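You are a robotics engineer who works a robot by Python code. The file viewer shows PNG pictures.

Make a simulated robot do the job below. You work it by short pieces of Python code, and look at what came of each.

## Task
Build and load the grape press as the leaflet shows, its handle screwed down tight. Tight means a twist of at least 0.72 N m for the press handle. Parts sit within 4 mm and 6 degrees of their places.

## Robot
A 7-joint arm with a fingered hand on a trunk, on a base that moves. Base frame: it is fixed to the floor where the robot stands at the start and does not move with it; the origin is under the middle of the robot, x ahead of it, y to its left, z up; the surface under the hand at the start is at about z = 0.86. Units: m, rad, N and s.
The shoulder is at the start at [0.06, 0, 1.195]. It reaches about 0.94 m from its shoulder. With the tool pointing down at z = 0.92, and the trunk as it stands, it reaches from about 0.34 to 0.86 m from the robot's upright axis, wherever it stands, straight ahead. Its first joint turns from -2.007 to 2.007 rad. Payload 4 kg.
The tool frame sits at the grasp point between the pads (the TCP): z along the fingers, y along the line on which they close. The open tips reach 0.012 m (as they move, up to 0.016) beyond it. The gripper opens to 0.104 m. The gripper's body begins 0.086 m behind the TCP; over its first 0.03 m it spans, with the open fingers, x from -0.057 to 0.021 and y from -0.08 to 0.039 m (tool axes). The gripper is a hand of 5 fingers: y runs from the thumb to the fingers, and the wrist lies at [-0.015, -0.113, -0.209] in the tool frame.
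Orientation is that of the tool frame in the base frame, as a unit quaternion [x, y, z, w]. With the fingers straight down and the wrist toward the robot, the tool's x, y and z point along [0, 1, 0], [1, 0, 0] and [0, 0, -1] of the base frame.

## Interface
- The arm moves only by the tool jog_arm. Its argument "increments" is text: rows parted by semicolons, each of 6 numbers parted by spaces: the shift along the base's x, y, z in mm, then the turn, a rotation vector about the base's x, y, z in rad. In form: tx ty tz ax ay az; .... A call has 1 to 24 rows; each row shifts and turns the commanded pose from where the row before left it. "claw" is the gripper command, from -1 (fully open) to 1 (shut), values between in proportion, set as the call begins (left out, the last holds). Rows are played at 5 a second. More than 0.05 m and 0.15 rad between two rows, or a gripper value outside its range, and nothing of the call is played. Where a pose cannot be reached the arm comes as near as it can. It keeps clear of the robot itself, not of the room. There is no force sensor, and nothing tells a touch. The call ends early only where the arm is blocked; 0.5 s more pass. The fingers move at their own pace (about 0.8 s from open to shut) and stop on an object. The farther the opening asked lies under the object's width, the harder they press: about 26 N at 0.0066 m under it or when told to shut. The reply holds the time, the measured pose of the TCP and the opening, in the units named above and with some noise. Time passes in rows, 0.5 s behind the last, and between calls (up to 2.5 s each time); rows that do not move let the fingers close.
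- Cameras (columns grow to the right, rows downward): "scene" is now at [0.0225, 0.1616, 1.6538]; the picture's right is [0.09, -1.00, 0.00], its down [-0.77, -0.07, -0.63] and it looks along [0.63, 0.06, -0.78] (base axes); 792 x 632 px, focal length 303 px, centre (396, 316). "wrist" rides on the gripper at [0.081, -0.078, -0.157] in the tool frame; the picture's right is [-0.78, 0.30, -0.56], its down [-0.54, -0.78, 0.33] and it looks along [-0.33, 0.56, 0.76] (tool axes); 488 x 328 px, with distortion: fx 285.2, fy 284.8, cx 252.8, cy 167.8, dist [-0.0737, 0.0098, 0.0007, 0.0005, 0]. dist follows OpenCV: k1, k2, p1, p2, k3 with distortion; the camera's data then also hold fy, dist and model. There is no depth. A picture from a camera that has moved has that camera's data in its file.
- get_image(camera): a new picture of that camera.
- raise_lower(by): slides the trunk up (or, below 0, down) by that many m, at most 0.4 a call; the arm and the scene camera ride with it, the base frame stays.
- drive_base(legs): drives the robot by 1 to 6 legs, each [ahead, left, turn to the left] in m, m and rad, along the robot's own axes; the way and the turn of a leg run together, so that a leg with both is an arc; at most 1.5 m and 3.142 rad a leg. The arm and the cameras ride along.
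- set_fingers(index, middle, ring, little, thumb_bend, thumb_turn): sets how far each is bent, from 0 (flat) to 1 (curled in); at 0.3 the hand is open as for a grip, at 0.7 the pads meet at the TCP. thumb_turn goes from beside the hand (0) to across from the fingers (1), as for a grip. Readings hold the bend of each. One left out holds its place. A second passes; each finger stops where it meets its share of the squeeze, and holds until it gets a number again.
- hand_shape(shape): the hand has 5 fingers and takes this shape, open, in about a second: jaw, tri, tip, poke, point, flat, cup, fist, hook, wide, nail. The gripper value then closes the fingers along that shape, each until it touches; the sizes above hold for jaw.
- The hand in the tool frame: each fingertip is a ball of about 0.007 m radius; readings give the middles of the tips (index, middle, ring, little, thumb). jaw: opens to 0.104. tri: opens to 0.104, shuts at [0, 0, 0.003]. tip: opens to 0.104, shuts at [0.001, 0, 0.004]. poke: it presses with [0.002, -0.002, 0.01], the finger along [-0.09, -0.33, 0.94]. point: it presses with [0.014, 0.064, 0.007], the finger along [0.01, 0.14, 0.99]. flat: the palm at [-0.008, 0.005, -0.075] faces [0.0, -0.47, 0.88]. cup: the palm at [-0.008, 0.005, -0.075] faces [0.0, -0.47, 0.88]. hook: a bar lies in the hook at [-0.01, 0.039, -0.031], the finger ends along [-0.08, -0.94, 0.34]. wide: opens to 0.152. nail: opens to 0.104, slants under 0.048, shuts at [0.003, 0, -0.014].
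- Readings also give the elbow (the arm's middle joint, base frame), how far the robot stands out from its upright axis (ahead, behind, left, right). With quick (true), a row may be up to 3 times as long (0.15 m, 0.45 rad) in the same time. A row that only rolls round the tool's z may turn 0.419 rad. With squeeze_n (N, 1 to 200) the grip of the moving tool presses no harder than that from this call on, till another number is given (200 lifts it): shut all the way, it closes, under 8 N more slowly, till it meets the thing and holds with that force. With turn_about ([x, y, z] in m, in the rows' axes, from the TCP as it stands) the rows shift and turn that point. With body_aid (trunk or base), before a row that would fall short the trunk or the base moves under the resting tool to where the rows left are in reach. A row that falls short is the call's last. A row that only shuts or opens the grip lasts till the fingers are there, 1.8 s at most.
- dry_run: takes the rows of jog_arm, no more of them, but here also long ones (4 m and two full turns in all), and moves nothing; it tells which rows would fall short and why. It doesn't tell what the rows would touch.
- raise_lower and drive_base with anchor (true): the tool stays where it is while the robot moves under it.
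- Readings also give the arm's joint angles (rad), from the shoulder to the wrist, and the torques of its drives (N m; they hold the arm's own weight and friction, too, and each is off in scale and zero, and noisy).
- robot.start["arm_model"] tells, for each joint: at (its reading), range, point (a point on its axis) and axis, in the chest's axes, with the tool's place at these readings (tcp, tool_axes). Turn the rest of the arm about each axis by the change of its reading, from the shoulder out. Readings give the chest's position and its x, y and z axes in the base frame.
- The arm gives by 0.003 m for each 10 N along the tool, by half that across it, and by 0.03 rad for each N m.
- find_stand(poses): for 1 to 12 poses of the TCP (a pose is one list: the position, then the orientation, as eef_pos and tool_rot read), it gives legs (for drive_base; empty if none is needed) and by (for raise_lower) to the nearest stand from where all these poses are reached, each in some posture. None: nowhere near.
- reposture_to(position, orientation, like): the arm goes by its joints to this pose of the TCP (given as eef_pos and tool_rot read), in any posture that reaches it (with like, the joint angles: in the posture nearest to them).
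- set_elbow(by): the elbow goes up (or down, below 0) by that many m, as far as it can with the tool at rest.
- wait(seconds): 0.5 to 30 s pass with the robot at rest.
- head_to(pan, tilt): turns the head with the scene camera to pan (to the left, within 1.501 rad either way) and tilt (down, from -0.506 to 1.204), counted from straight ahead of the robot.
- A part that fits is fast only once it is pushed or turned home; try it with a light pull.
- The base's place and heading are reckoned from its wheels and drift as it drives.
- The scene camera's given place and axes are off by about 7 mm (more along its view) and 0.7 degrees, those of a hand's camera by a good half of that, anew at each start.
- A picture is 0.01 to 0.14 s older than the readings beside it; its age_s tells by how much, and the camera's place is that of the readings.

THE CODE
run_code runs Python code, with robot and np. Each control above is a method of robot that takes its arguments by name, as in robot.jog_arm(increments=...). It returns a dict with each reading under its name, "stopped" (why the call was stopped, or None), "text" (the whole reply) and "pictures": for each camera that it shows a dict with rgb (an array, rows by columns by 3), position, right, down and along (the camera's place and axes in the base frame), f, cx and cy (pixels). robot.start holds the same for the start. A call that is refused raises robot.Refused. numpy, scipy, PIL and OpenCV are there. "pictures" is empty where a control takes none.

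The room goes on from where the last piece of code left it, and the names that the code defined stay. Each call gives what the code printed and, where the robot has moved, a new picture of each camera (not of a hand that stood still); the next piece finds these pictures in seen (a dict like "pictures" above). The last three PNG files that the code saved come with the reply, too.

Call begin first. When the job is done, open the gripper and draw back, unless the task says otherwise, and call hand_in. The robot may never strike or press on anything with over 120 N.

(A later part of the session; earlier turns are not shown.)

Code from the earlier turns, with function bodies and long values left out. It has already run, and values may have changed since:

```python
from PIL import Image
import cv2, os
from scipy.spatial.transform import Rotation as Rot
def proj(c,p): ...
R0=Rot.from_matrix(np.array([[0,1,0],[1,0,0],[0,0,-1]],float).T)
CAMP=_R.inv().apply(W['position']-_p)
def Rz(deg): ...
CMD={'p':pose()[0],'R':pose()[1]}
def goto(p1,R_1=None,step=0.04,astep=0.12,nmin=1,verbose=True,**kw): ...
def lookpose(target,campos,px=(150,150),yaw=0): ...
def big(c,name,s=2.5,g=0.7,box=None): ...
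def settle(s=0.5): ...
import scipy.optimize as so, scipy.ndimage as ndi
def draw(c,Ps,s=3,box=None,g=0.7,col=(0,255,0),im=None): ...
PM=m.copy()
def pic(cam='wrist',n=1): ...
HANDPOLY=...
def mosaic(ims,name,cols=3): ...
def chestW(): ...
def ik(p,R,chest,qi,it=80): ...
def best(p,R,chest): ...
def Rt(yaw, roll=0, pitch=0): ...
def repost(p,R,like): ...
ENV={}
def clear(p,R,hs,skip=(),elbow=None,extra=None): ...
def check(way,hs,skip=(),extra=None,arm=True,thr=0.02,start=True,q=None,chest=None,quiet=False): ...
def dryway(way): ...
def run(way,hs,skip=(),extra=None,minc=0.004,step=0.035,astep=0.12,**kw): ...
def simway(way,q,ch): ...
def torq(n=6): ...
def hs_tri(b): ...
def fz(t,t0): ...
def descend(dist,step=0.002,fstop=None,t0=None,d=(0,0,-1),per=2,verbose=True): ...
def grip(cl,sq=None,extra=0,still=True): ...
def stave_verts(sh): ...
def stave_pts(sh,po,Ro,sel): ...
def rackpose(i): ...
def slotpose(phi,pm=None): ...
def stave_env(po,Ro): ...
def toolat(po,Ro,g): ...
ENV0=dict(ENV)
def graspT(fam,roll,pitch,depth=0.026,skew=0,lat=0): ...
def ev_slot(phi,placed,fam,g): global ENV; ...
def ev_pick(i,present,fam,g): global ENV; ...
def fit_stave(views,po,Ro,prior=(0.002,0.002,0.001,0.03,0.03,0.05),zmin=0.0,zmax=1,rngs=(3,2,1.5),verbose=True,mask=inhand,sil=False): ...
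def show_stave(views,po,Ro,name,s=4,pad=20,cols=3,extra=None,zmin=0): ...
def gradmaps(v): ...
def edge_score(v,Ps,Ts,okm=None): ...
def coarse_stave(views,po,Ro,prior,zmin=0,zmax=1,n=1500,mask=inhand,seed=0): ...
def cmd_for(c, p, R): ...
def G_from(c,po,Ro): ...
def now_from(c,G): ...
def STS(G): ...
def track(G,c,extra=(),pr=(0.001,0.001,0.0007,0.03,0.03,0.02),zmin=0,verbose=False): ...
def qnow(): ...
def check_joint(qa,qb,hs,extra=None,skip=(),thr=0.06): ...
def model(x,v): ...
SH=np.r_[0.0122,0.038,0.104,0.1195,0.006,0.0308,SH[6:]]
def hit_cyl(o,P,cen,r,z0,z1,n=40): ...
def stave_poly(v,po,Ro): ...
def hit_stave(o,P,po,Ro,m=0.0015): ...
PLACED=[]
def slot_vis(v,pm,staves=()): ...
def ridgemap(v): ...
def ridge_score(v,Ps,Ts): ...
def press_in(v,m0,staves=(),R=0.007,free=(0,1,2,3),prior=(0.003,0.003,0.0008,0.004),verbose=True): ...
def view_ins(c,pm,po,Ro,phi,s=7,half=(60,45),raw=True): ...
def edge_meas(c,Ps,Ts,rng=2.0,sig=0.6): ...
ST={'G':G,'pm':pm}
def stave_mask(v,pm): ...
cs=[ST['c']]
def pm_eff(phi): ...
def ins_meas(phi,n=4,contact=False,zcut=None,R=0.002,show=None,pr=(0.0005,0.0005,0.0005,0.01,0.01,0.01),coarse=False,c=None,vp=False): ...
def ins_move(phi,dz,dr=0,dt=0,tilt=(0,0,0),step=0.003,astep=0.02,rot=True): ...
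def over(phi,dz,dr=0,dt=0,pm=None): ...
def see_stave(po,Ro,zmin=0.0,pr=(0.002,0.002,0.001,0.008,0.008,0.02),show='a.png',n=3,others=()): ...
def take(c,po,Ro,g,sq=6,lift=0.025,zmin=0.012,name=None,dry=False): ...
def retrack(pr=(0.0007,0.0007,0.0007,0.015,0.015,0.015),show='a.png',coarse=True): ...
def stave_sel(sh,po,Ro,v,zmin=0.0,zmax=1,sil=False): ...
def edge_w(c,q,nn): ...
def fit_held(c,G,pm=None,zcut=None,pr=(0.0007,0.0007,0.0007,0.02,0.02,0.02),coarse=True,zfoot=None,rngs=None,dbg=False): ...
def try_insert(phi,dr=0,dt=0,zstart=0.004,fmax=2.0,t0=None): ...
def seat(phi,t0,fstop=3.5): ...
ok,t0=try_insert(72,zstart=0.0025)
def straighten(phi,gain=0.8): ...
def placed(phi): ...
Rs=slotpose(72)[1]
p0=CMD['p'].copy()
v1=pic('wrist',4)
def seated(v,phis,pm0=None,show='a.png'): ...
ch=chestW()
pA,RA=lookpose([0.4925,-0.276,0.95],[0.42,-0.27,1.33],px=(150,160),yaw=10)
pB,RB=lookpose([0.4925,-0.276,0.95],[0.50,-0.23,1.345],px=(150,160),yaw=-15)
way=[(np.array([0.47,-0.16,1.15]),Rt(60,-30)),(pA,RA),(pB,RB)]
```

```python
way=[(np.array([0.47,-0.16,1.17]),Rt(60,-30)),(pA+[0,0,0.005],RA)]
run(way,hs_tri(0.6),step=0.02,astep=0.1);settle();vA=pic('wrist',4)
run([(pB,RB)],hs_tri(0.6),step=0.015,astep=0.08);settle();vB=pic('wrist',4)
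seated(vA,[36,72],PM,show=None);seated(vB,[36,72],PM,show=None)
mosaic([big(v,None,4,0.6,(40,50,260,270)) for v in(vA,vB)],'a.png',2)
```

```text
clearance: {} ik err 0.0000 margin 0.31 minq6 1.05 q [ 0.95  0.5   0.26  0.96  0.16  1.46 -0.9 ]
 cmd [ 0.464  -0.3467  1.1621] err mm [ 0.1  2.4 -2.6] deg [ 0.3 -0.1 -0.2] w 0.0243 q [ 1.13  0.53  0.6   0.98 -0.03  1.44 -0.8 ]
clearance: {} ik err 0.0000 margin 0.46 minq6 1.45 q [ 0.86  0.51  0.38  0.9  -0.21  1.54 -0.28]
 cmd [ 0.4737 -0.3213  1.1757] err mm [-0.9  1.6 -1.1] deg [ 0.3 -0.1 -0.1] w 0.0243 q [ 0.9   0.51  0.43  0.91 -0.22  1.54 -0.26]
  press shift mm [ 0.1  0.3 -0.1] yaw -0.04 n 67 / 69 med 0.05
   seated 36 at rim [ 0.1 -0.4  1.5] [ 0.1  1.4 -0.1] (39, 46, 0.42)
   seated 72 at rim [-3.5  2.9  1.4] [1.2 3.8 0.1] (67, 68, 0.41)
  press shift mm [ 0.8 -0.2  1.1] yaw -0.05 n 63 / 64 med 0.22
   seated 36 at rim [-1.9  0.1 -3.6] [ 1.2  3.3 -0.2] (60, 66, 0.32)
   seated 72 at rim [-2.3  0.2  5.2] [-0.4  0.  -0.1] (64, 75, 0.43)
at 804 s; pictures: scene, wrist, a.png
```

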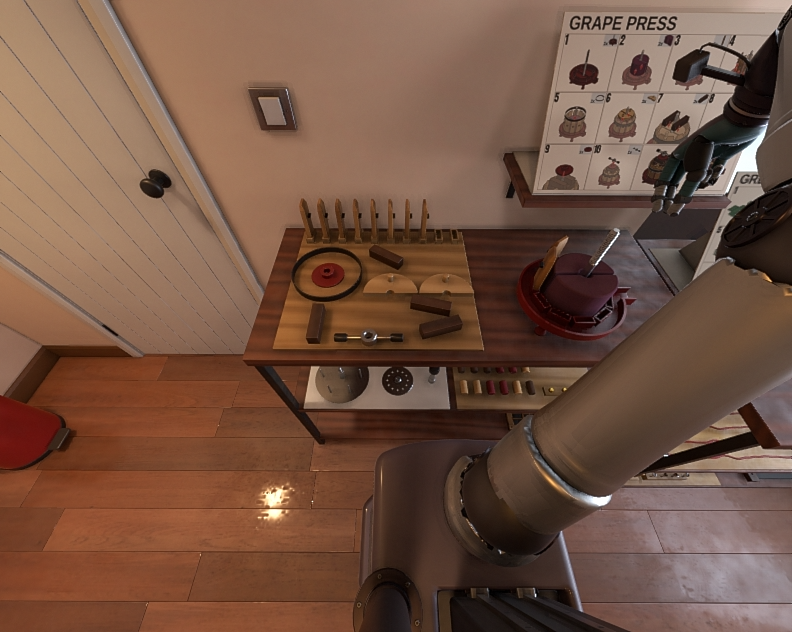

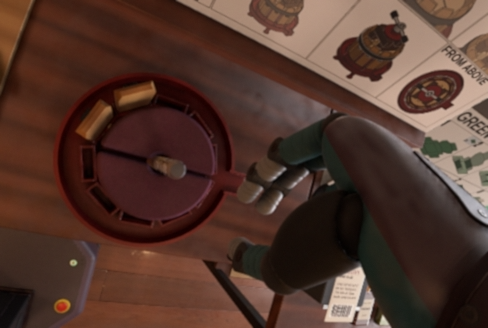

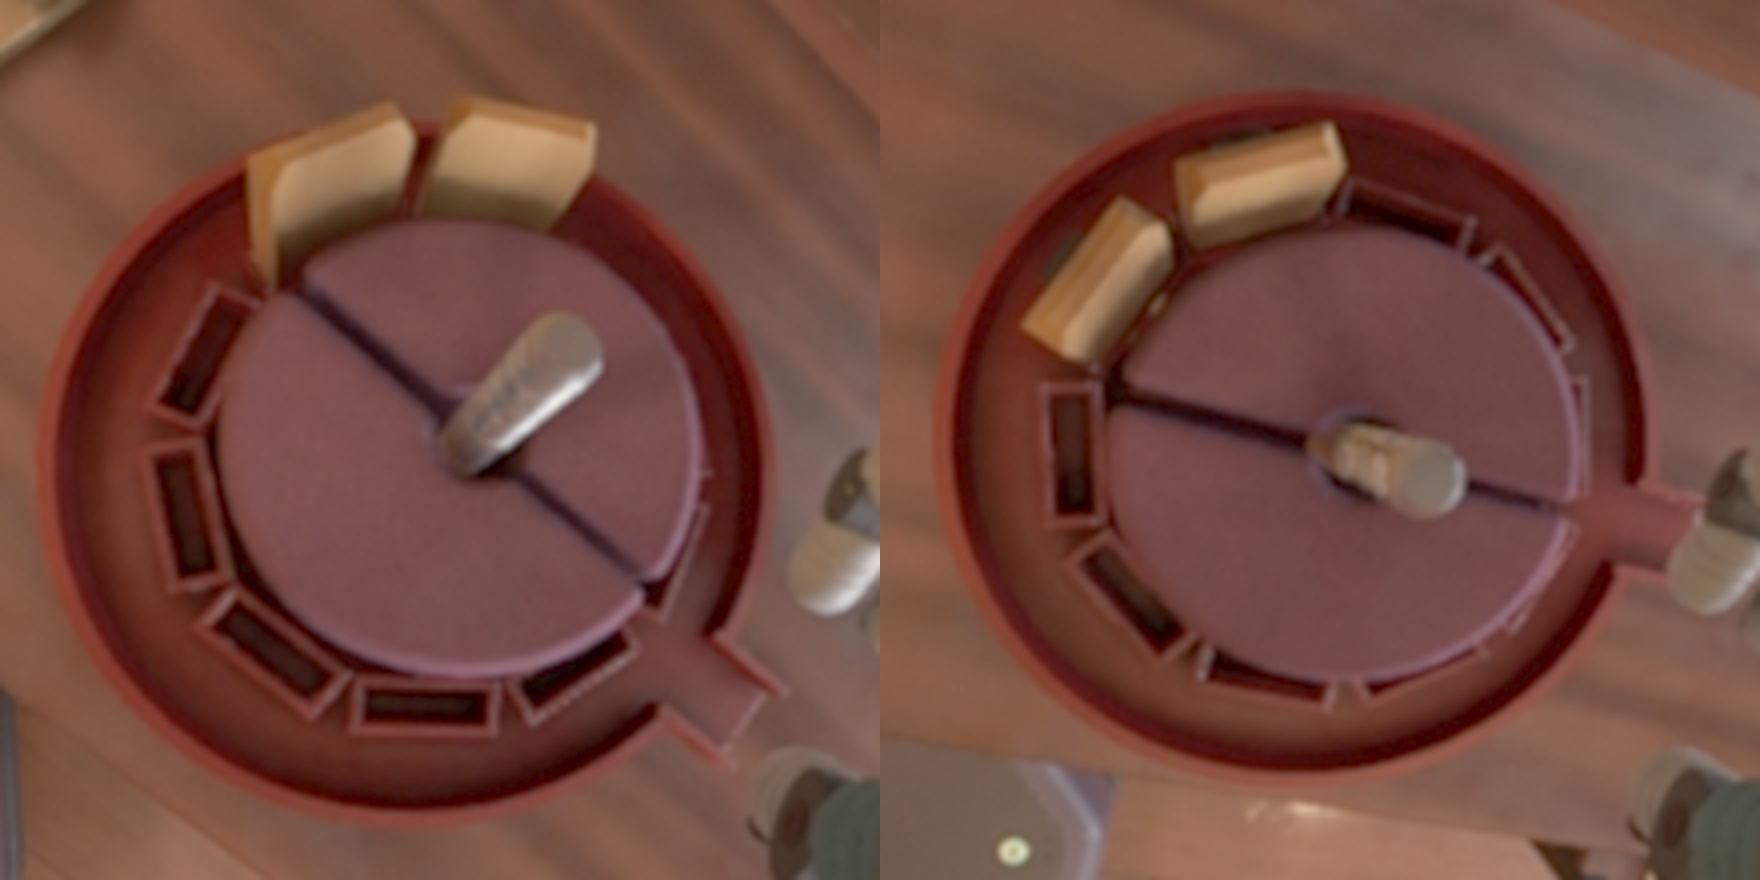

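```python
gL=graspT(0,84,0,0.022,0,-0.003)
pg,Rg=toolat(*rackpose(7),gL)
pm_=np.array([0.54,0.08,1.16]);Rm=Rt(-20,0,5)
out,qm=simway([(CMD['p'],CMD['R']),(np.array([0.48,-0.15,1.19]),Rt(-10,0,10)),(pm_,Rm)],qnow(),chestW());print(*out,sep='\n')
pt=np.array([0.66,0.06,1.10])
q1,e,m=ik(pt,Rg,chestW(),[-0.39,0.6,-0.07,1.6,1.2,-1.1,0.87],it=8);print(q1,e,m)
check_joint(qm,q1,hs_tri(0.6),thr=0.1)
w2=[(pt,Rg),(pg+[-0.06,0,0.01],Rg),(pg,Rg),(pg+[0,0,0.03],Rg),(pg+[-0.1,0,0.05],Rg),toolat(np.array([0.56,-0.05,1.08]),Rz(-60),gL),toolat(np.array([0.50,-0.28,1.14]),Rz(-35),gL),toolat(np.array([0.52,-0.42,1.06]),Rz(-20),gL),toolat(np.array([0.545,-0.40,0.955]),Rz(-10),gL),toolat(*over(0,0.012,0.003,-0.07),gL),toolat(*over(0,0.008,0,0),gL)]
out,_=simway(w2,q1,chestW());print(*out,sep='\n')
G_=(gL[1].inv().apply(-gL[0]),gL[1].inv())
for k in range(len(w2)-1): check(w2[k:k+2],hs_tri(0.64),thr=0.03,start=False,arm=False,extra=STS(G_) if k>=3 else None)
```

```text
[0] amp 1.2 mg 0.40 q6min 1.18 e 0.000 q [ 0.93  0.09  0.55  1.43  0.05  1.18 -0.22]
[1] amp 1.2 mg 0.36 q6min 1.08 e 0.000 q [ 0.43  0.18  0.8   1.47 -0.52  1.13  0.8 ]
[-0.449   0.5168 -0.0405  1.8151  1.2823 -1.1392  0.7436] 4.95808136874359e-16 0.8309234640129878
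joint path {'wall': (92, 'index', np.float64(0.75))} tcp box [0.54 0.06 1.1 ] [0.7039 0.2592 1.16  ]
[0] amp 1.6 mg 0.82 q6min -1.18 e 0.000 q [-0.43  0.83 -0.05  1.71  1.19 -1.18  0.97]
[1] amp 1.9 mg 0.84 q6min -1.17 e 0.000 q [-0.39  0.95 -0.06  1.49  1.2  -1.11  0.88]
[2] amp 1.4 mg 0.90 q6min -1.11 e 0.000 q [-0.39  0.88 -0.06  1.5   1.22 -1.1   0.82]
[3] amp 1.8 mg 0.79 q6min -1.21 e 0.000 q [-0.46  0.67 -0.04  1.86  1.22 -1.21  0.94]
[4] amp 1.2 mg 0.26 q6min -1.18 e 0.000 q [-0.05 -0.05 -0.28  2.26 -0.19 -0.56  1.65]
[5] amp 1.3 mg 0.26 q6min -1.57 e 0.000 q [ 0.54  0.44 -0.7   1.57 -1.36 -1.57  2.74]
[6] amp 2.2 mg 0.07 q6min -1.84 e 0.000 q [ 0.95  1.09 -0.54  0.68 -1.22 -1.84  2.93]
[7] amp 1.3 mg 0.09 q6min -1.89 e 0.000 q [ 0.95  1.35 -0.5   0.45 -1.23 -1.89  2.86]
[8] amp 0.5 mg 0.09 q6min -1.92 e 0.000 q [ 0.88  1.42 -0.48  0.31 -1.23 -1.92  2.91]
[9] amp 3.2 mg 0.05 q6min -1.95 e 0.000 q [ 0.67  1.18 -0.54  0.87 -1.3  -1.95  2.63]
clearance: {'parts': (27, 'palm', 0)} 
clearance: {'rack7': (1, 'thumb', 0), 'rack6': (11, 'thumb', 0), 'parts': (17, 'palm', 0)} 
clearance: {'rack7': (1, 'index', 0), 'rack6': (11, 'thumb', 0), 'parts': (17, 'palm', 0)} 
clearance: {'rack7': (-15, 'held', 0), 'parts': (6, 'held', 0), 'rack6': (16, 'thumb', 0)} 
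clearance: {'parts': (19, 'held', 0)} 
clearance: {'rod': (18, 'held', 0)} 
clearance: {'rod': (16, 'held', 0)} 
clearance: {'pan': (18, 'held', 0), 'ledge': (24, 'index', 0)} 
clearance: {'ledge': (6, 'palm', 0), 'mailer': (9, 'wrist', 0), 'pan': (12, 'held', 0), 'mash': (23, 'held', 0)} 
clearance: {'mash': (3, 'held', 0), 'ledge': (6, 'palm', 0), 'pan': (8, 'held', 0), 'mailer': (9, 'wrist', 0), 'st36': (9, 'held', 0)}
at 804 s; pictures: none, as the robot has not moved
```

```python
run([(np.array([0.48,-0.15,1.19]),Rt(-10,0,10)),(pm_,Rm)],hs_tri(0.6),step=0.025,astep=0.1,claw=0.42)
assert check_joint(qnow(),q1,hs_tri(0.6),thr=0.1)>0.06
repost(pt,Rg,q1)
run([(pg+[-0.06,0,0.01],Rg)],hs_tri(0.58),step=0.012);settle()
c,po,Ro=see_stave(*rackpose(7),zmin=0.012,pr=(0.003,0.003,0.002,0.008,0.008,0.02))
```

```text
clearance: {} ik err 0.0000 margin 0.36 minq6 1.08 q [ 0.41  0.18  0.76  1.47 -0.51  1.13  0.8 ]
 cmd [0.54 0.08 1.16] err mm [ 0.1  2.6 -2.4] deg [ 0.3 -0.2 -0.2] w 0.0296 q [ 0.46  0.18  0.83  1.48 -0.53  1.12  0.82]
joint path {'wall': (93, 'index', np.float64(0.75))} tcp box [0.5385 0.0613 1.0999] [0.7029 0.2603 1.158 ]
repost cmd [0.66 0.06 1.1 ] err mm [-0.9  0.8  0.9] deg [-0.1  0.1 -0.2] w 0.0296 q [-0.43  0.51 -0.01  1.82  1.27 -1.15  0.74]
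clearance: {} ik err 0.0000 margin 0.84 minq6 -1.17 q [-0.46  0.83 -0.09  1.71  1.2  -1.17  0.98]
 cmd [0.6909 0.0618 0.9854] err mm [-0.7  0.3 -1.5] deg [-0.1  0.1 -0.2] w 0.0296 q [-0.41  0.82 -0.02  1.72  1.18 -1.2   0.97]
  stave shift [ 0.9  1.7 -4. ] rot [0.5 0.8 1.4] (59, 72, 0.39)
at 815 s; pictures: scene, wrist, a.png
```

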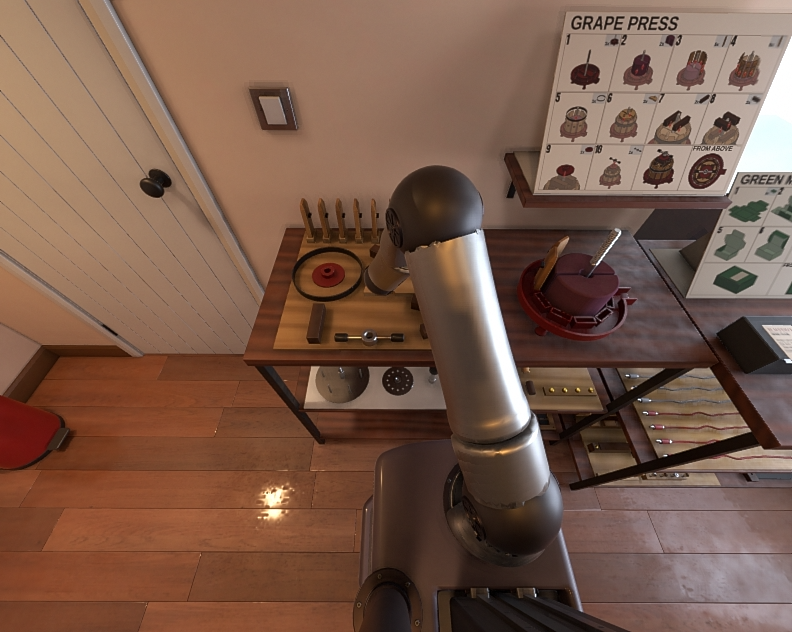

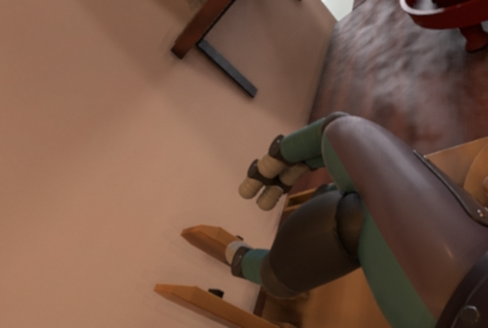

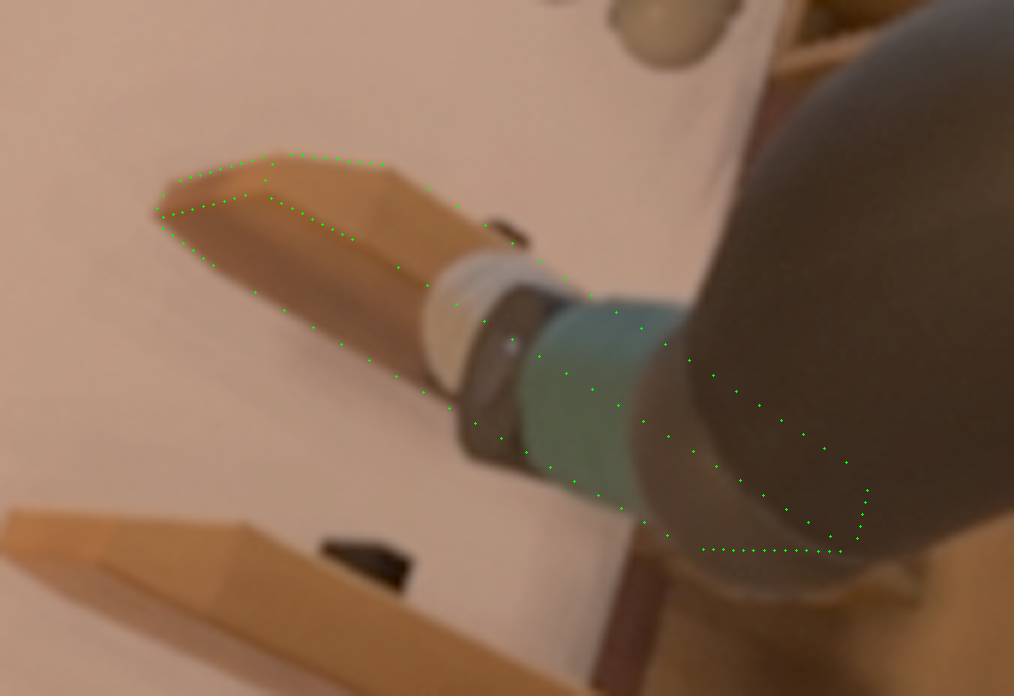

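```python
c1=c
run([(pg+[-0.032,0,-0.002],Rg)],hs_tri(0.58),step=0.005);settle();c2=pic('wrist',4)
po,Ro,_,_=fit_stave([c1,c2],po,Ro,prior=(0.003,0.003,0.003,0.012,0.012,0.02),zmin=0.06,rngs=(3,2,1.5))
print('vs model',np.round(rackpose(7)[1].inv().apply(po+Ro.apply([0,0,0.095])-rackpose(7)[0]-[0,0,0.095])*1000,1),np.degrees((rackpose(7)[1].inv()*Ro).as_rotvec()))
p6,R6,_,_=fit_stave([c1,c2],rackpose(6)[0]+(po-rackpose(7)[0]),rackpose(6)[1],prior=(0.003,0.003,0.003,0.012,0.012,0.02),zmin=0.03,rngs=(4,3,2,1.5))
print('6 vs model',np.round(rackpose(6)[1].inv().apply(p6+R6.apply([0,0,0.095])-rackpose(6)[0]-[0,0,0.095])*1000,1),np.degrees((rackpose(6)[1].inv()*R6).as_rotvec()))
show_stave([c1,c2],po,Ro,'a.png',s=5,extra=stave_pts(SH,p6,R6,stave_sel(SH,p6,R6,c2))[0])
```

```text
clearance: {'rack7': (14, 'index', 0), 'parts': (15, 'palm', 0), 'rack6': (19, 'thumb', 0)} ik err 0.0000 margin 0.81 minq6 -1.20 q [-0.41  0.9  -0.06  1.61  1.19 -1.16  0.95]
 cmd [0.7189 0.0618 0.9734] err mm [-1.  -0.8 -0.4] deg [-0.1  0.1 -0. ] w 0.0296 q [-0.4   0.9  -0.05  1.62  1.18 -1.16  0.95]
stave dgrasp mm [-6.9  1.8  1.9] drot deg [ 0.6 -0.4 -0.7] dbottom [-6.3  2.7  1.9] [(58, 0.5), (70, 0.37)]
vs model [-0.8 -5.2 -2.1] [0.9168 1.3267 0.7536]
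stave dgrasp mm [-2.8  0.1  0.7] drot deg [ 0.8  0.1 -6.5] dbottom [-2.8  1.4  0.7] [(49, 0.87), (33, 0.12)]
6 vs model [-3.1 -6.5 -1.4] [-0.0585  0.7611 -6.4584]
at 818 s; pictures: scene, wrist, a.png
```

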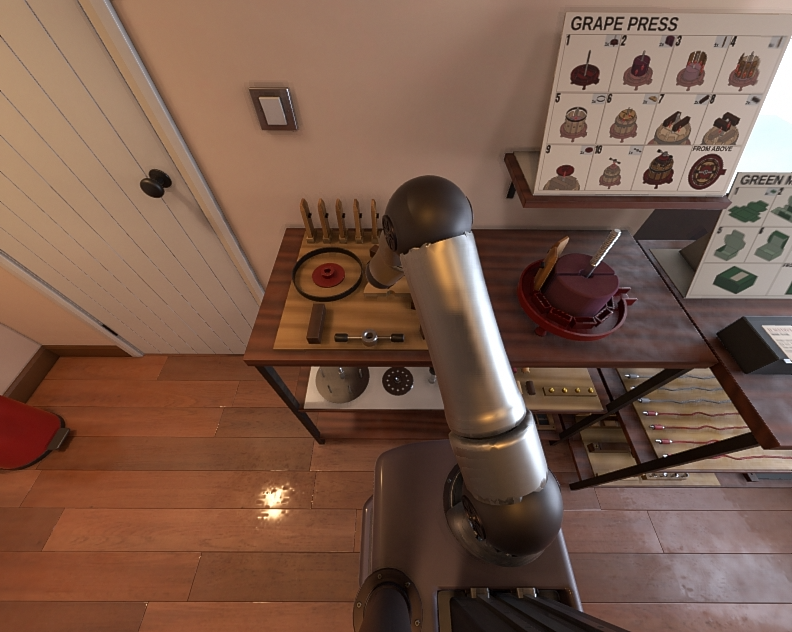

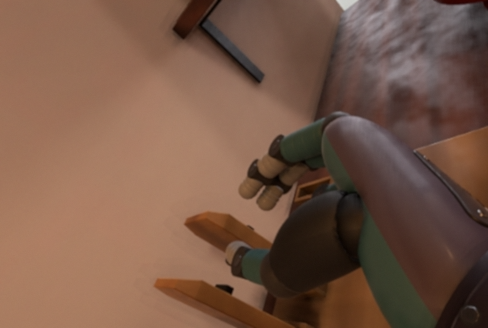

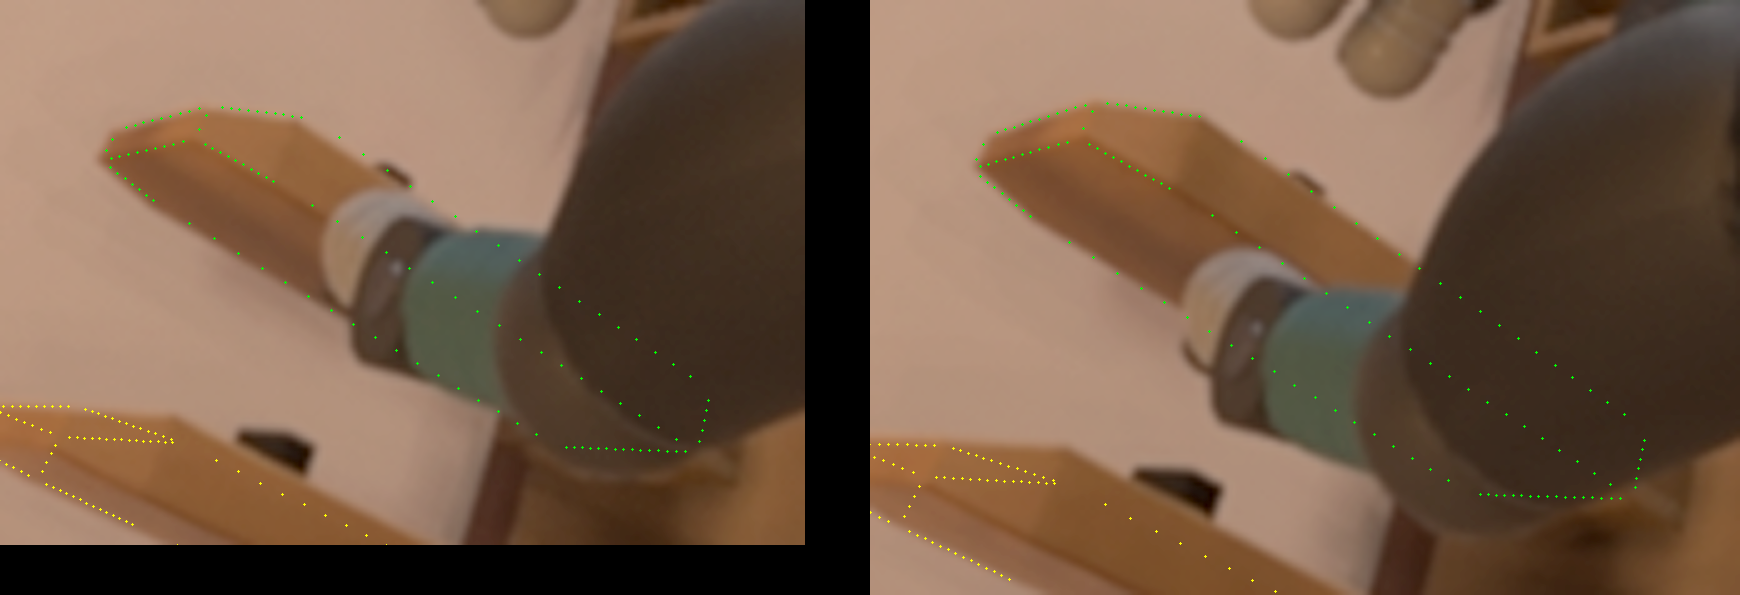

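```python
po,Ro=rackpose(7);po=po+Ro.apply([0.0004,-0.0005,-0.0033])
c,po,Ro=see_stave(po,Ro,zmin=0.06,pr=(0.0015,0.002,0.002,0.012,0.012,0.02),show=None)
gp=po+Ro.apply([0,0,0.095]);po0=np.r_[gp[:2],po[2]];Rv=rackpose(7)[1]
pg2,Rg2=toolat(po0,Rv,gL);pc,_=cmd_for(c,pg2,Rg2);print(pc-CMD['p'])
goto(np.r_[CMD['p'][0],pc[1:]],Rg2,step=0.002,verbose=False);goto(pc,Rg2,step=0.003);settle()
c,po,Ro=see_stave(po,Ro,zmin=0.06,pr=(0.001,0.0015,0.0015,0.012,0.012,0.02))
G_=G_from(c,po,Ro);print('pt 96 in tool',np.round((G_[0]+G_[1].apply([0,0,0.096]))*1000,1))
```

```text
stave shift [ 1.2  0.7 -1.2] rot [1.  1.1 1.8] (69, 77, 0.35)
[ 0.0315 -0.0004 -0.0015]
 cmd [0.7504 0.0614 0.9718] err mm [ 0.3 -1.2 -0.2] deg [-0.1  0.1 -0. ] w 0.0296 q [-0.38  0.95 -0.05  1.5   1.19 -1.13  0.89]
  stave shift [ 0.3 -0.3 -0.4] rot [0.9 0.2 0.9] (74, 81, 0.31)
pt 96 in tool [-0.4  1.2  6.7]
at 821 s; pictures: scene, wrist, a.png
```

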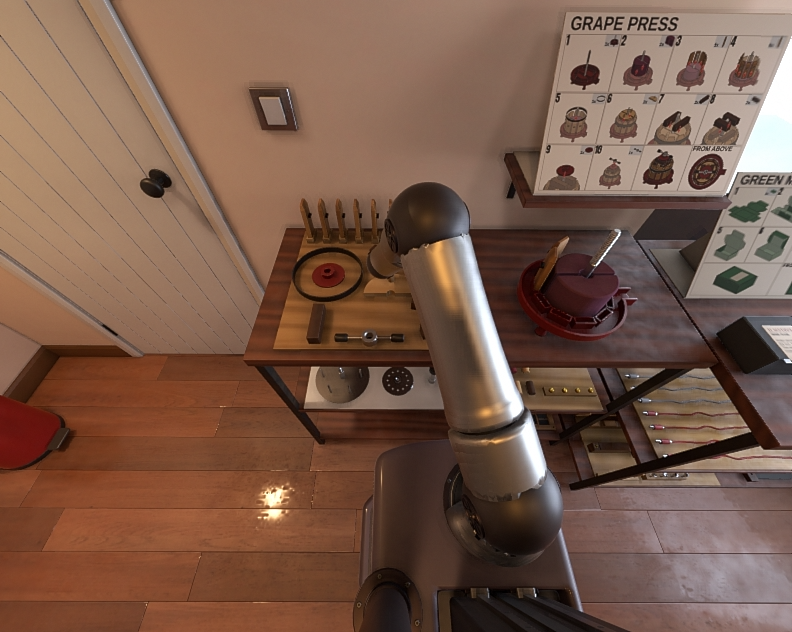

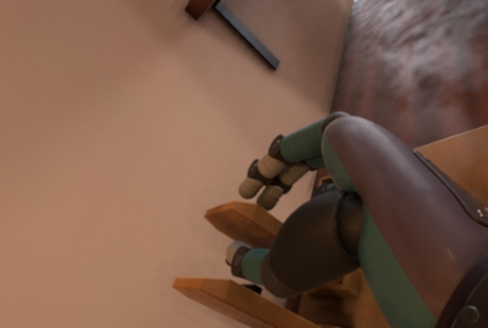

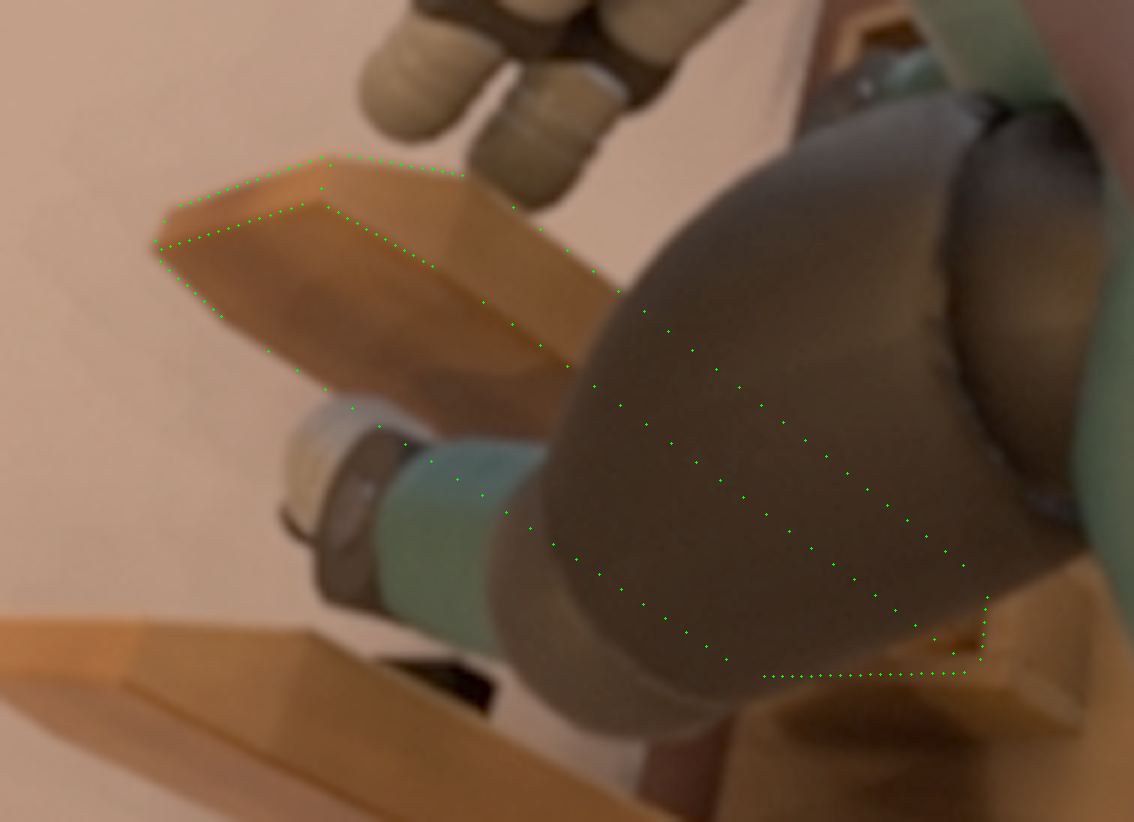

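```python
goto(CMD['p']+CMD['R'].apply([0,0.0008,0]),verbose=False)
grip(0.6,still=False);settle();grip(1,6);t0=torq(1)
cH=pic('wrist',4)
Gn=G_from(cH,po0+Rv.apply([0.0003,0,0]),Rv)
poH,RoH,inf=fit_held(cH,Gn,None,zcut=po0[2]+0.012,pr=(0.001,0.001,0.001,0.01,0.01,0.015));GH=G_from(cH,poH,RoH)
print(inf,np.round(GH[0]*1000,1),np.round((GH[0]+GH[1].apply([0,0,0.096]))*1000,1),np.degrees((Rv.inv()*RoH).as_rotvec()))
goto(CMD['p']+[0,0,0.025],step=0.003,verbose=False);settle();print('F',round(fz(torq(1),t0),1))
ENV.pop('rack7');ENV0.pop('rack7')
ST['G']=ST['G0']=GH
G=retrack(pr=(0.001,0.0007,0.001,0.015,0.015,0.02),show=None)
mosaic(show_stave([cH],poH,RoH,None,s=5)+show_stave([ST['c']],ST['po'],ST['Ro'],None,s=5),'a.png',2)
```

```text
grip w 0.021 [0.62, 0.62, 0.95, 0.96, 0.62, 1.0] [[7.7, 17.3, 4.2], [-9.5, 16.7, 4.2], [-25.5, -7.0, -55.4], [-35.6, -8.5, -62.2], [-0.9, -19.1, 3.5]]
grip w 0.0068 [0.66, 0.67, 1.0, 1.0, 0.68, 1.0] [[9.0, 12.7, 4.2], [-8.6, 10.8, 3.8], [-24.4, -4.5, -65.2], [-37.3, -5.9, -70.0], [0.7, -11.2, 2.9]]
(69, 79, 0.48) [-95.   -1.4  17.4] [0.2 2.3 6. ] [0.8216 2.0483 3.6604]
F -0.9
  t 829.3 G [-95.2  -2.8  19.4] gp [-2.2  1.4  5.9] rot vs grasp [1.5 0.2 0.7] (71, 82, 0.32) w 0.0077
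at 829 s; pictures: scene, wrist, a.png
```

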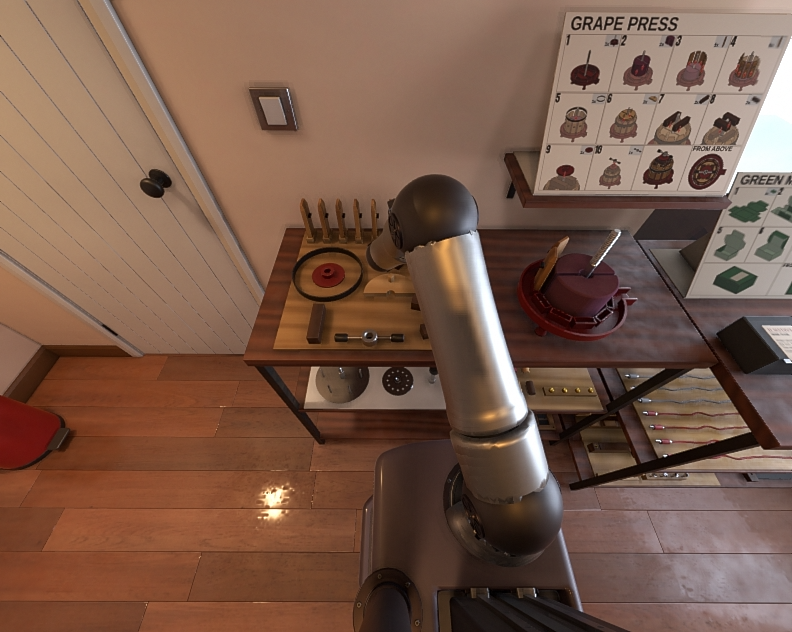

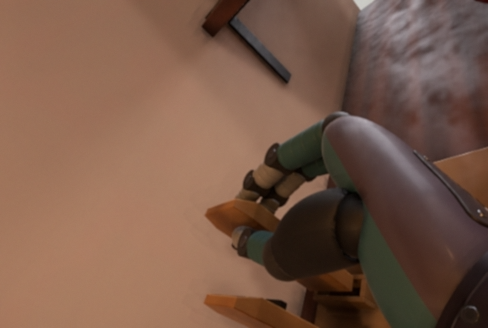

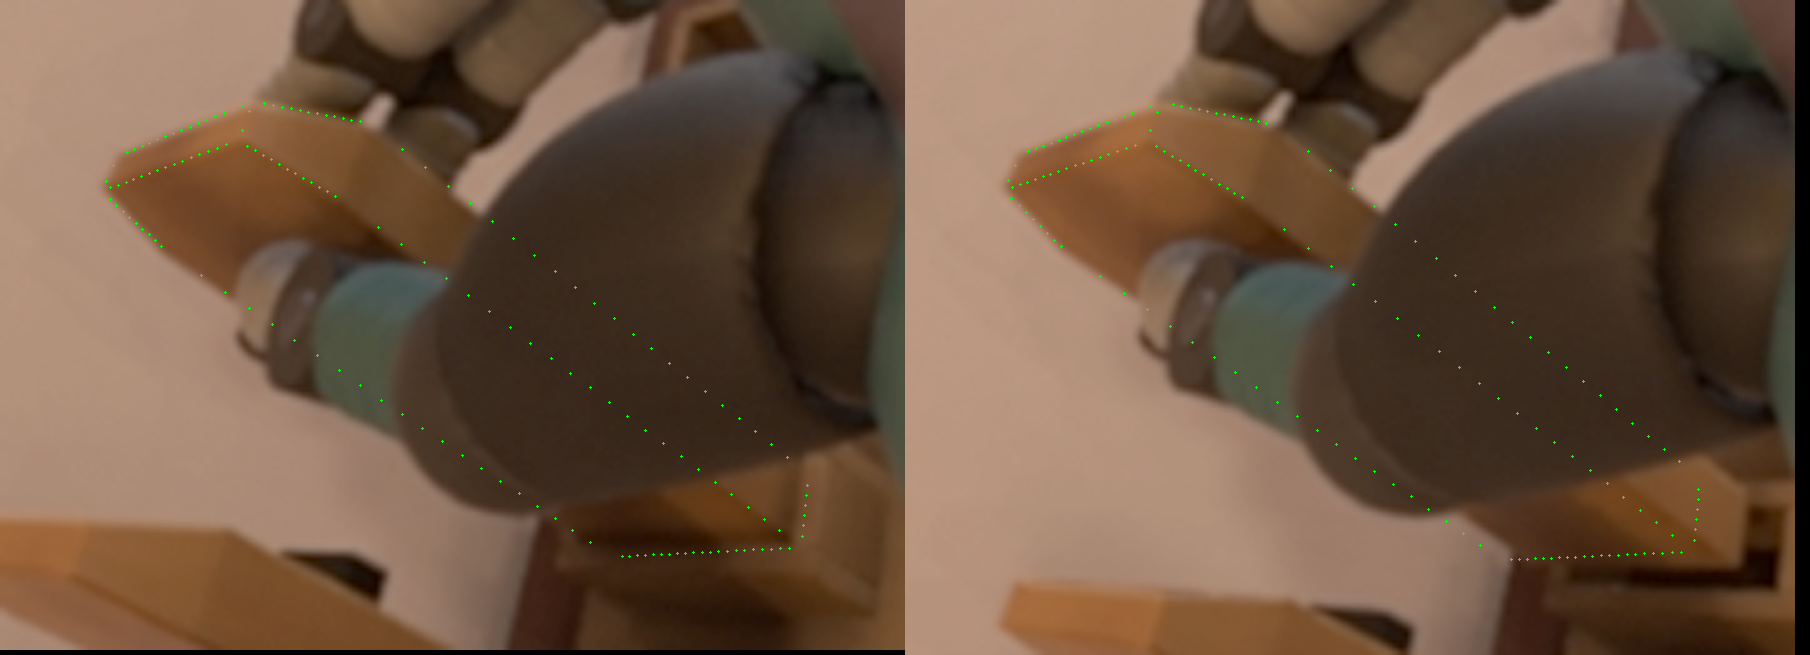

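```python
c=ST['c'];a=np.ascontiguousarray(big(c,None,7,0.6,(195,180,395,320)))
for u in range(200,395,10): cv2.line(a,(int((u-195+0.5)*7),0),(int((u-195+0.5)*7),10),(255,255,0),1);cv2.putText(a,str(u),(int((u-195)*7)-10,24),0,0.4,(255,255,0),1)
for v in range(180,320,10): cv2.line(a,(0,int((v-180+0.5)*7)),(10,int((v-180+0.5)*7)),(255,255,0),1);cv2.putText(a,str(v),(12,int((v-180+0.5)*7)+4),0,0.4,(255,255,0),1)
Image.fromarray(a).save('a.png');print(HANDPOLY.reshape(-1,2).tolist())
```

```text
[[255.0, 150.0], [275.0, 135.0], [290.0, 123.0], [335.0, 110.0], [400.0, 135.0], [488.0, 215.0], [488.0, 328.0], [200.0, 328.0], [205.0, 300.0], [225.0, 280.0], [258.0, 265.0], [272.0, 235.0], [295.0, 208.0], [310.0, 195.0], [290.0, 182.0], [270.0, 172.0], [255.0, 160.0]]
at 829 s; pictures: a.png
```

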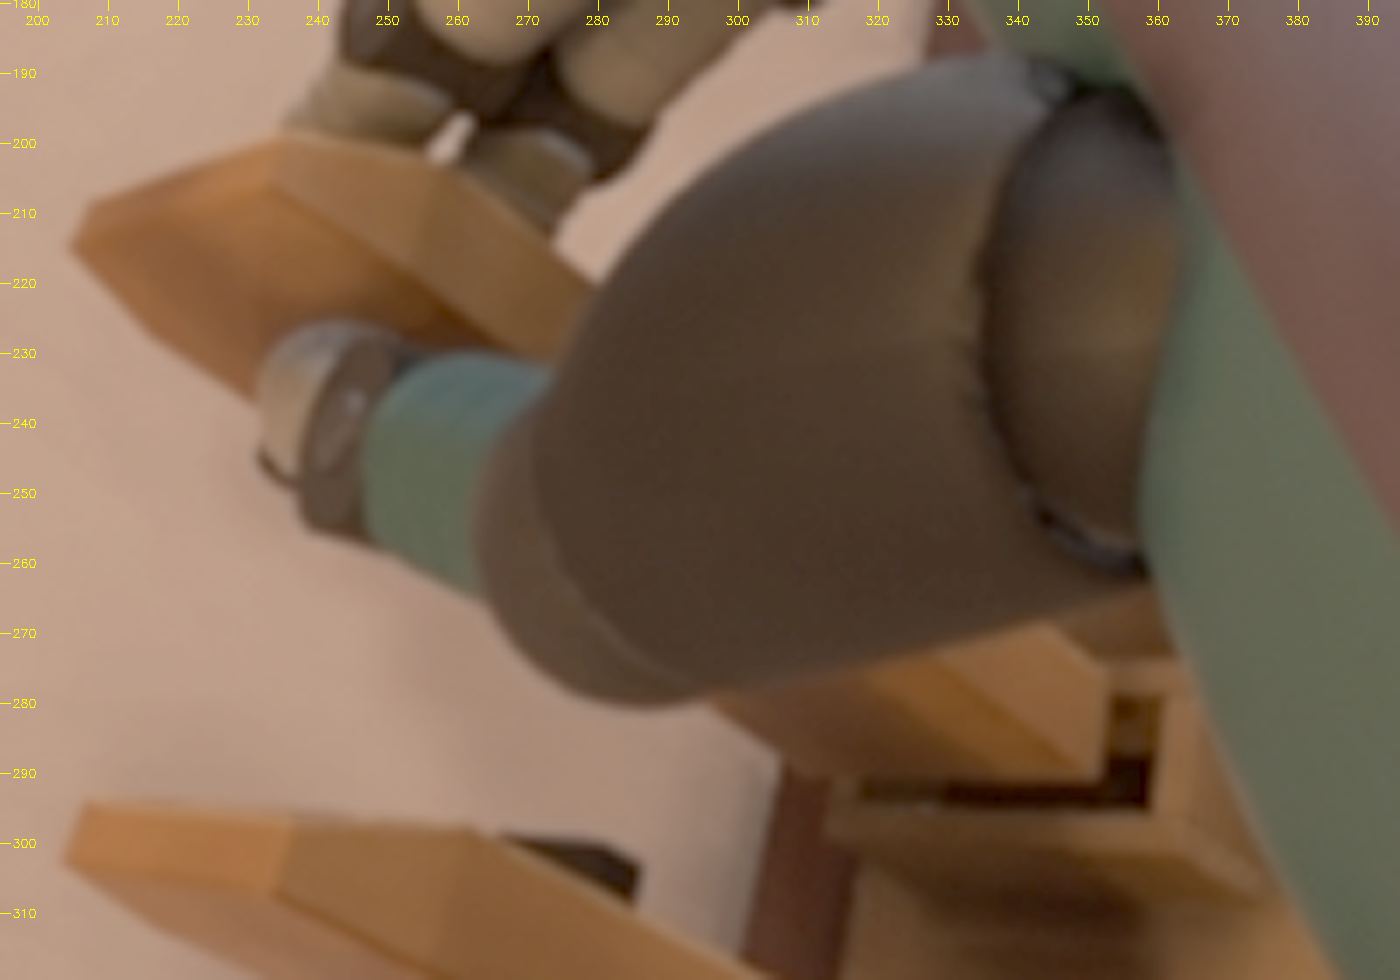

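```python
HP_open=HANDPOLY.copy()
HP_pinch=np.array([(232,238),(236,228),(244,226),(252,229),(272,233),(281,219),(295,202),(315,191),(330,187),(322,150),(322,125),(340,113),(400,135),(488,215),(488,328),(388,328),(370,287),(360,262),(330,271),(300,278),(286,280),(273,276),(263,264),(240,255),(232,246)],np.float32).reshape(-1,1,2)
MASK={'p':HP_pinch}
def inhand(uv,poly=None):
    poly=MASK['p'] if poly is None else poly
    return np.array([cv2.pointPolygonTest(poly,(float(u),float(v)),True)>-3 for u,v in uv])
obs={3:(352,291),0:(353,275.5),2:(311,290.5),11:(233,206),8:(235.5,199),10:(204.5,214.5),9:(207.5,208.5),4:(259,203),7:(253.5,218.5),6:(217,227.5)}
po,Ro=ST['po'],ST['Ro'];ids=list(obs);UV=np.array([obs[i] for i in ids])
for freeshape in(0,1):
    def T(x): return po+x[:3],Rot.from_rotvec(x[3:6])*Ro,np.r_[SH[:6]+x[6:]*freeshape,SH[6:]]
    def res(x):
        p,R,sh=T(x);G_=G_from(c,p,R);gp=G_[0]+G_[1].apply([0,0,0.096])
        return np.r_[((proj(c,p+R.apply(stave_verts(sh)[0][ids]))-UV)/0.5).ravel(),x[6:]/[0.0005,0.001,0.003,0.003,0.001,0.002],(gp[1]-0.0002)/0.0005*freeshape]
    s_=so.least_squares(res,np.zeros(12),x_scale=0.001);p,R,sh=T(s_.x);G_=G_from(c,p,R)
    print(np.round(sh[:6]*1000,1),'G',np.round(G_[0]*1000,1),'gp',np.round((G_[0]+G_[1].apply([0,0,0.096]))*1000,1),'rot',np.round(np.degrees((Rv.inv()*R).as_rotvec()),1),np.round(s_.fun[:20]*0.5,1))
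    if not freeshape: G=G_
```

```text
[ 12.2  38.  104.  119.5   6.   30.8] G [-92.6  -5.6   7.4] gp [ 2.8 -2.  -2.8] rot [0.1 2.  1.1] [-1.  -0.1 -0.1 -0.1  0.3  0.2 -1.5  0.3 -0.5 -1.1 -0.5  0.8  0.1 -0.7  1.2 -0.6  0.6  0.7  1.5  0.6]
[ 11.9  39.4 107.4 122.1   5.5  32.3] G [-97.1  -3.8  11.6] gp [-1.7 -0.2  1.5] rot [0.1 2.  0.8] [-0.7 -0.2  0.2  0.5  0.2 -0.2 -0.6  0.3  0.1 -0.2 -0.2  0.8  0.   0.1  0.4 -0.7  0.  -0.2  0.7 -0.4]
at 829 s; pictures: none, as the robot has not moved
```

```python
SHold=SH.copy();SH=np.r_[0.012,0.0393,0.1068,0.122,0.0056,0.032,SHold[6]*1.022,SHold[7:]]
cL=c;GL=G_
c36=cs[-1]
G36=(np.array([0.0515,-0.0033,0.0814]),graspT(0,-30,0)[1].inv()*Rot.from_rotvec(np.radians([2.5,2,-2])))
def scaleG(G,k=1.02): return (CAMP+(G[0]-CAMP)*k,G[1])
p_,R_,inf=fit_held(c36,scaleG(G36),ST['pm']*0+np.r_[PM[:2]+[-0.0044,0.002],PM[2:]],pr=(0.001,0.001,0.001,0.02,0.02,0.03),dbg=True);G36=G_from(c36,p_,R_);print(inf,G36[0],G36[0]+G36[1].apply([0,0,0.096]))
p2_,R2_,inf=fit_held(cL,GL,None,pr=(0.001,0.001,0.001,0.02,0.02,0.03),dbg=True,coarse=False);GL=G_from(cL,p2_,R2_);print(inf,GL[0],GL[0]+GL[1].apply([0,0,0.096]))
mosaic(show_stave([c36],p_,R_,None,s=5)+show_stave([cL],p2_,R2_,None,s=5),'a.png',2)
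```

```text
edge (1, 5) 1 res -0.08 w 0.81 n [-0.1  1. ]
   edge (2, 6) 1 res -0.5 w 0.84 n [-0.1  1. ]
   edge (5, 9) 11 res 0.38 w 0.96 n [-0.5  0.8]
   edge (6, 10) 13 res -0.19 w 0.95 n [-0.2  1. ]
   edge (8, 9) 3 res 0.13 w 1.0 n [ 0.9 -0.5]
   edge (10, 11) 2 res -0.6 w 1.0 n [-0.9  0.5]
(31, 34, 0.39) [ 0.0509 -0.0008  0.0855] [-0.0011  0.0008  0.0049]
   edge (0, 3) 6 res -0.01 w 1.0 n [-1.  -0.1]
   edge (0, 4) 4 res 0.2 w 1.0 n [ 0.6 -0.8]
   edge (2, 3) 22 res 0.1 w 0.73 n [0. 1.]
   edge (2, 6) 3 res 0.06 w 1.0 n [ 0.6 -0.8]
   edge (3, 7) 8 res 0.06 w 0.79 n [ 0.6 -0.8]
   edge (4, 8) 11 res -0.21 w 0.99 n [ 0.2 -1. ]
   edge (6, 10) 9 res 0.14 w 1.0 n [ 0.7 -0.7]
   edge (7, 11) 13 res -0.43 w 0.68 n [ 0.5 -0.9]
   edge (8, 9) 15 res 0.1 w 1.0 n [-0.4 -0.9]
   edge (8, 11) 2 res -0.13 w 0.77 n [-0.9 -0.4]
   edge (9, 10) 2 res 0.21 w 1.0 n [-0.9 -0.4]
   edge (10, 11) 12 res 0.1 w 0.51 n [0.3 0.9]
(107, 113, 0.4) [-0.0965 -0.0043  0.0109] [-0.0011 -0.0005  0.0013]
at 829 s; pictures: a.png
```

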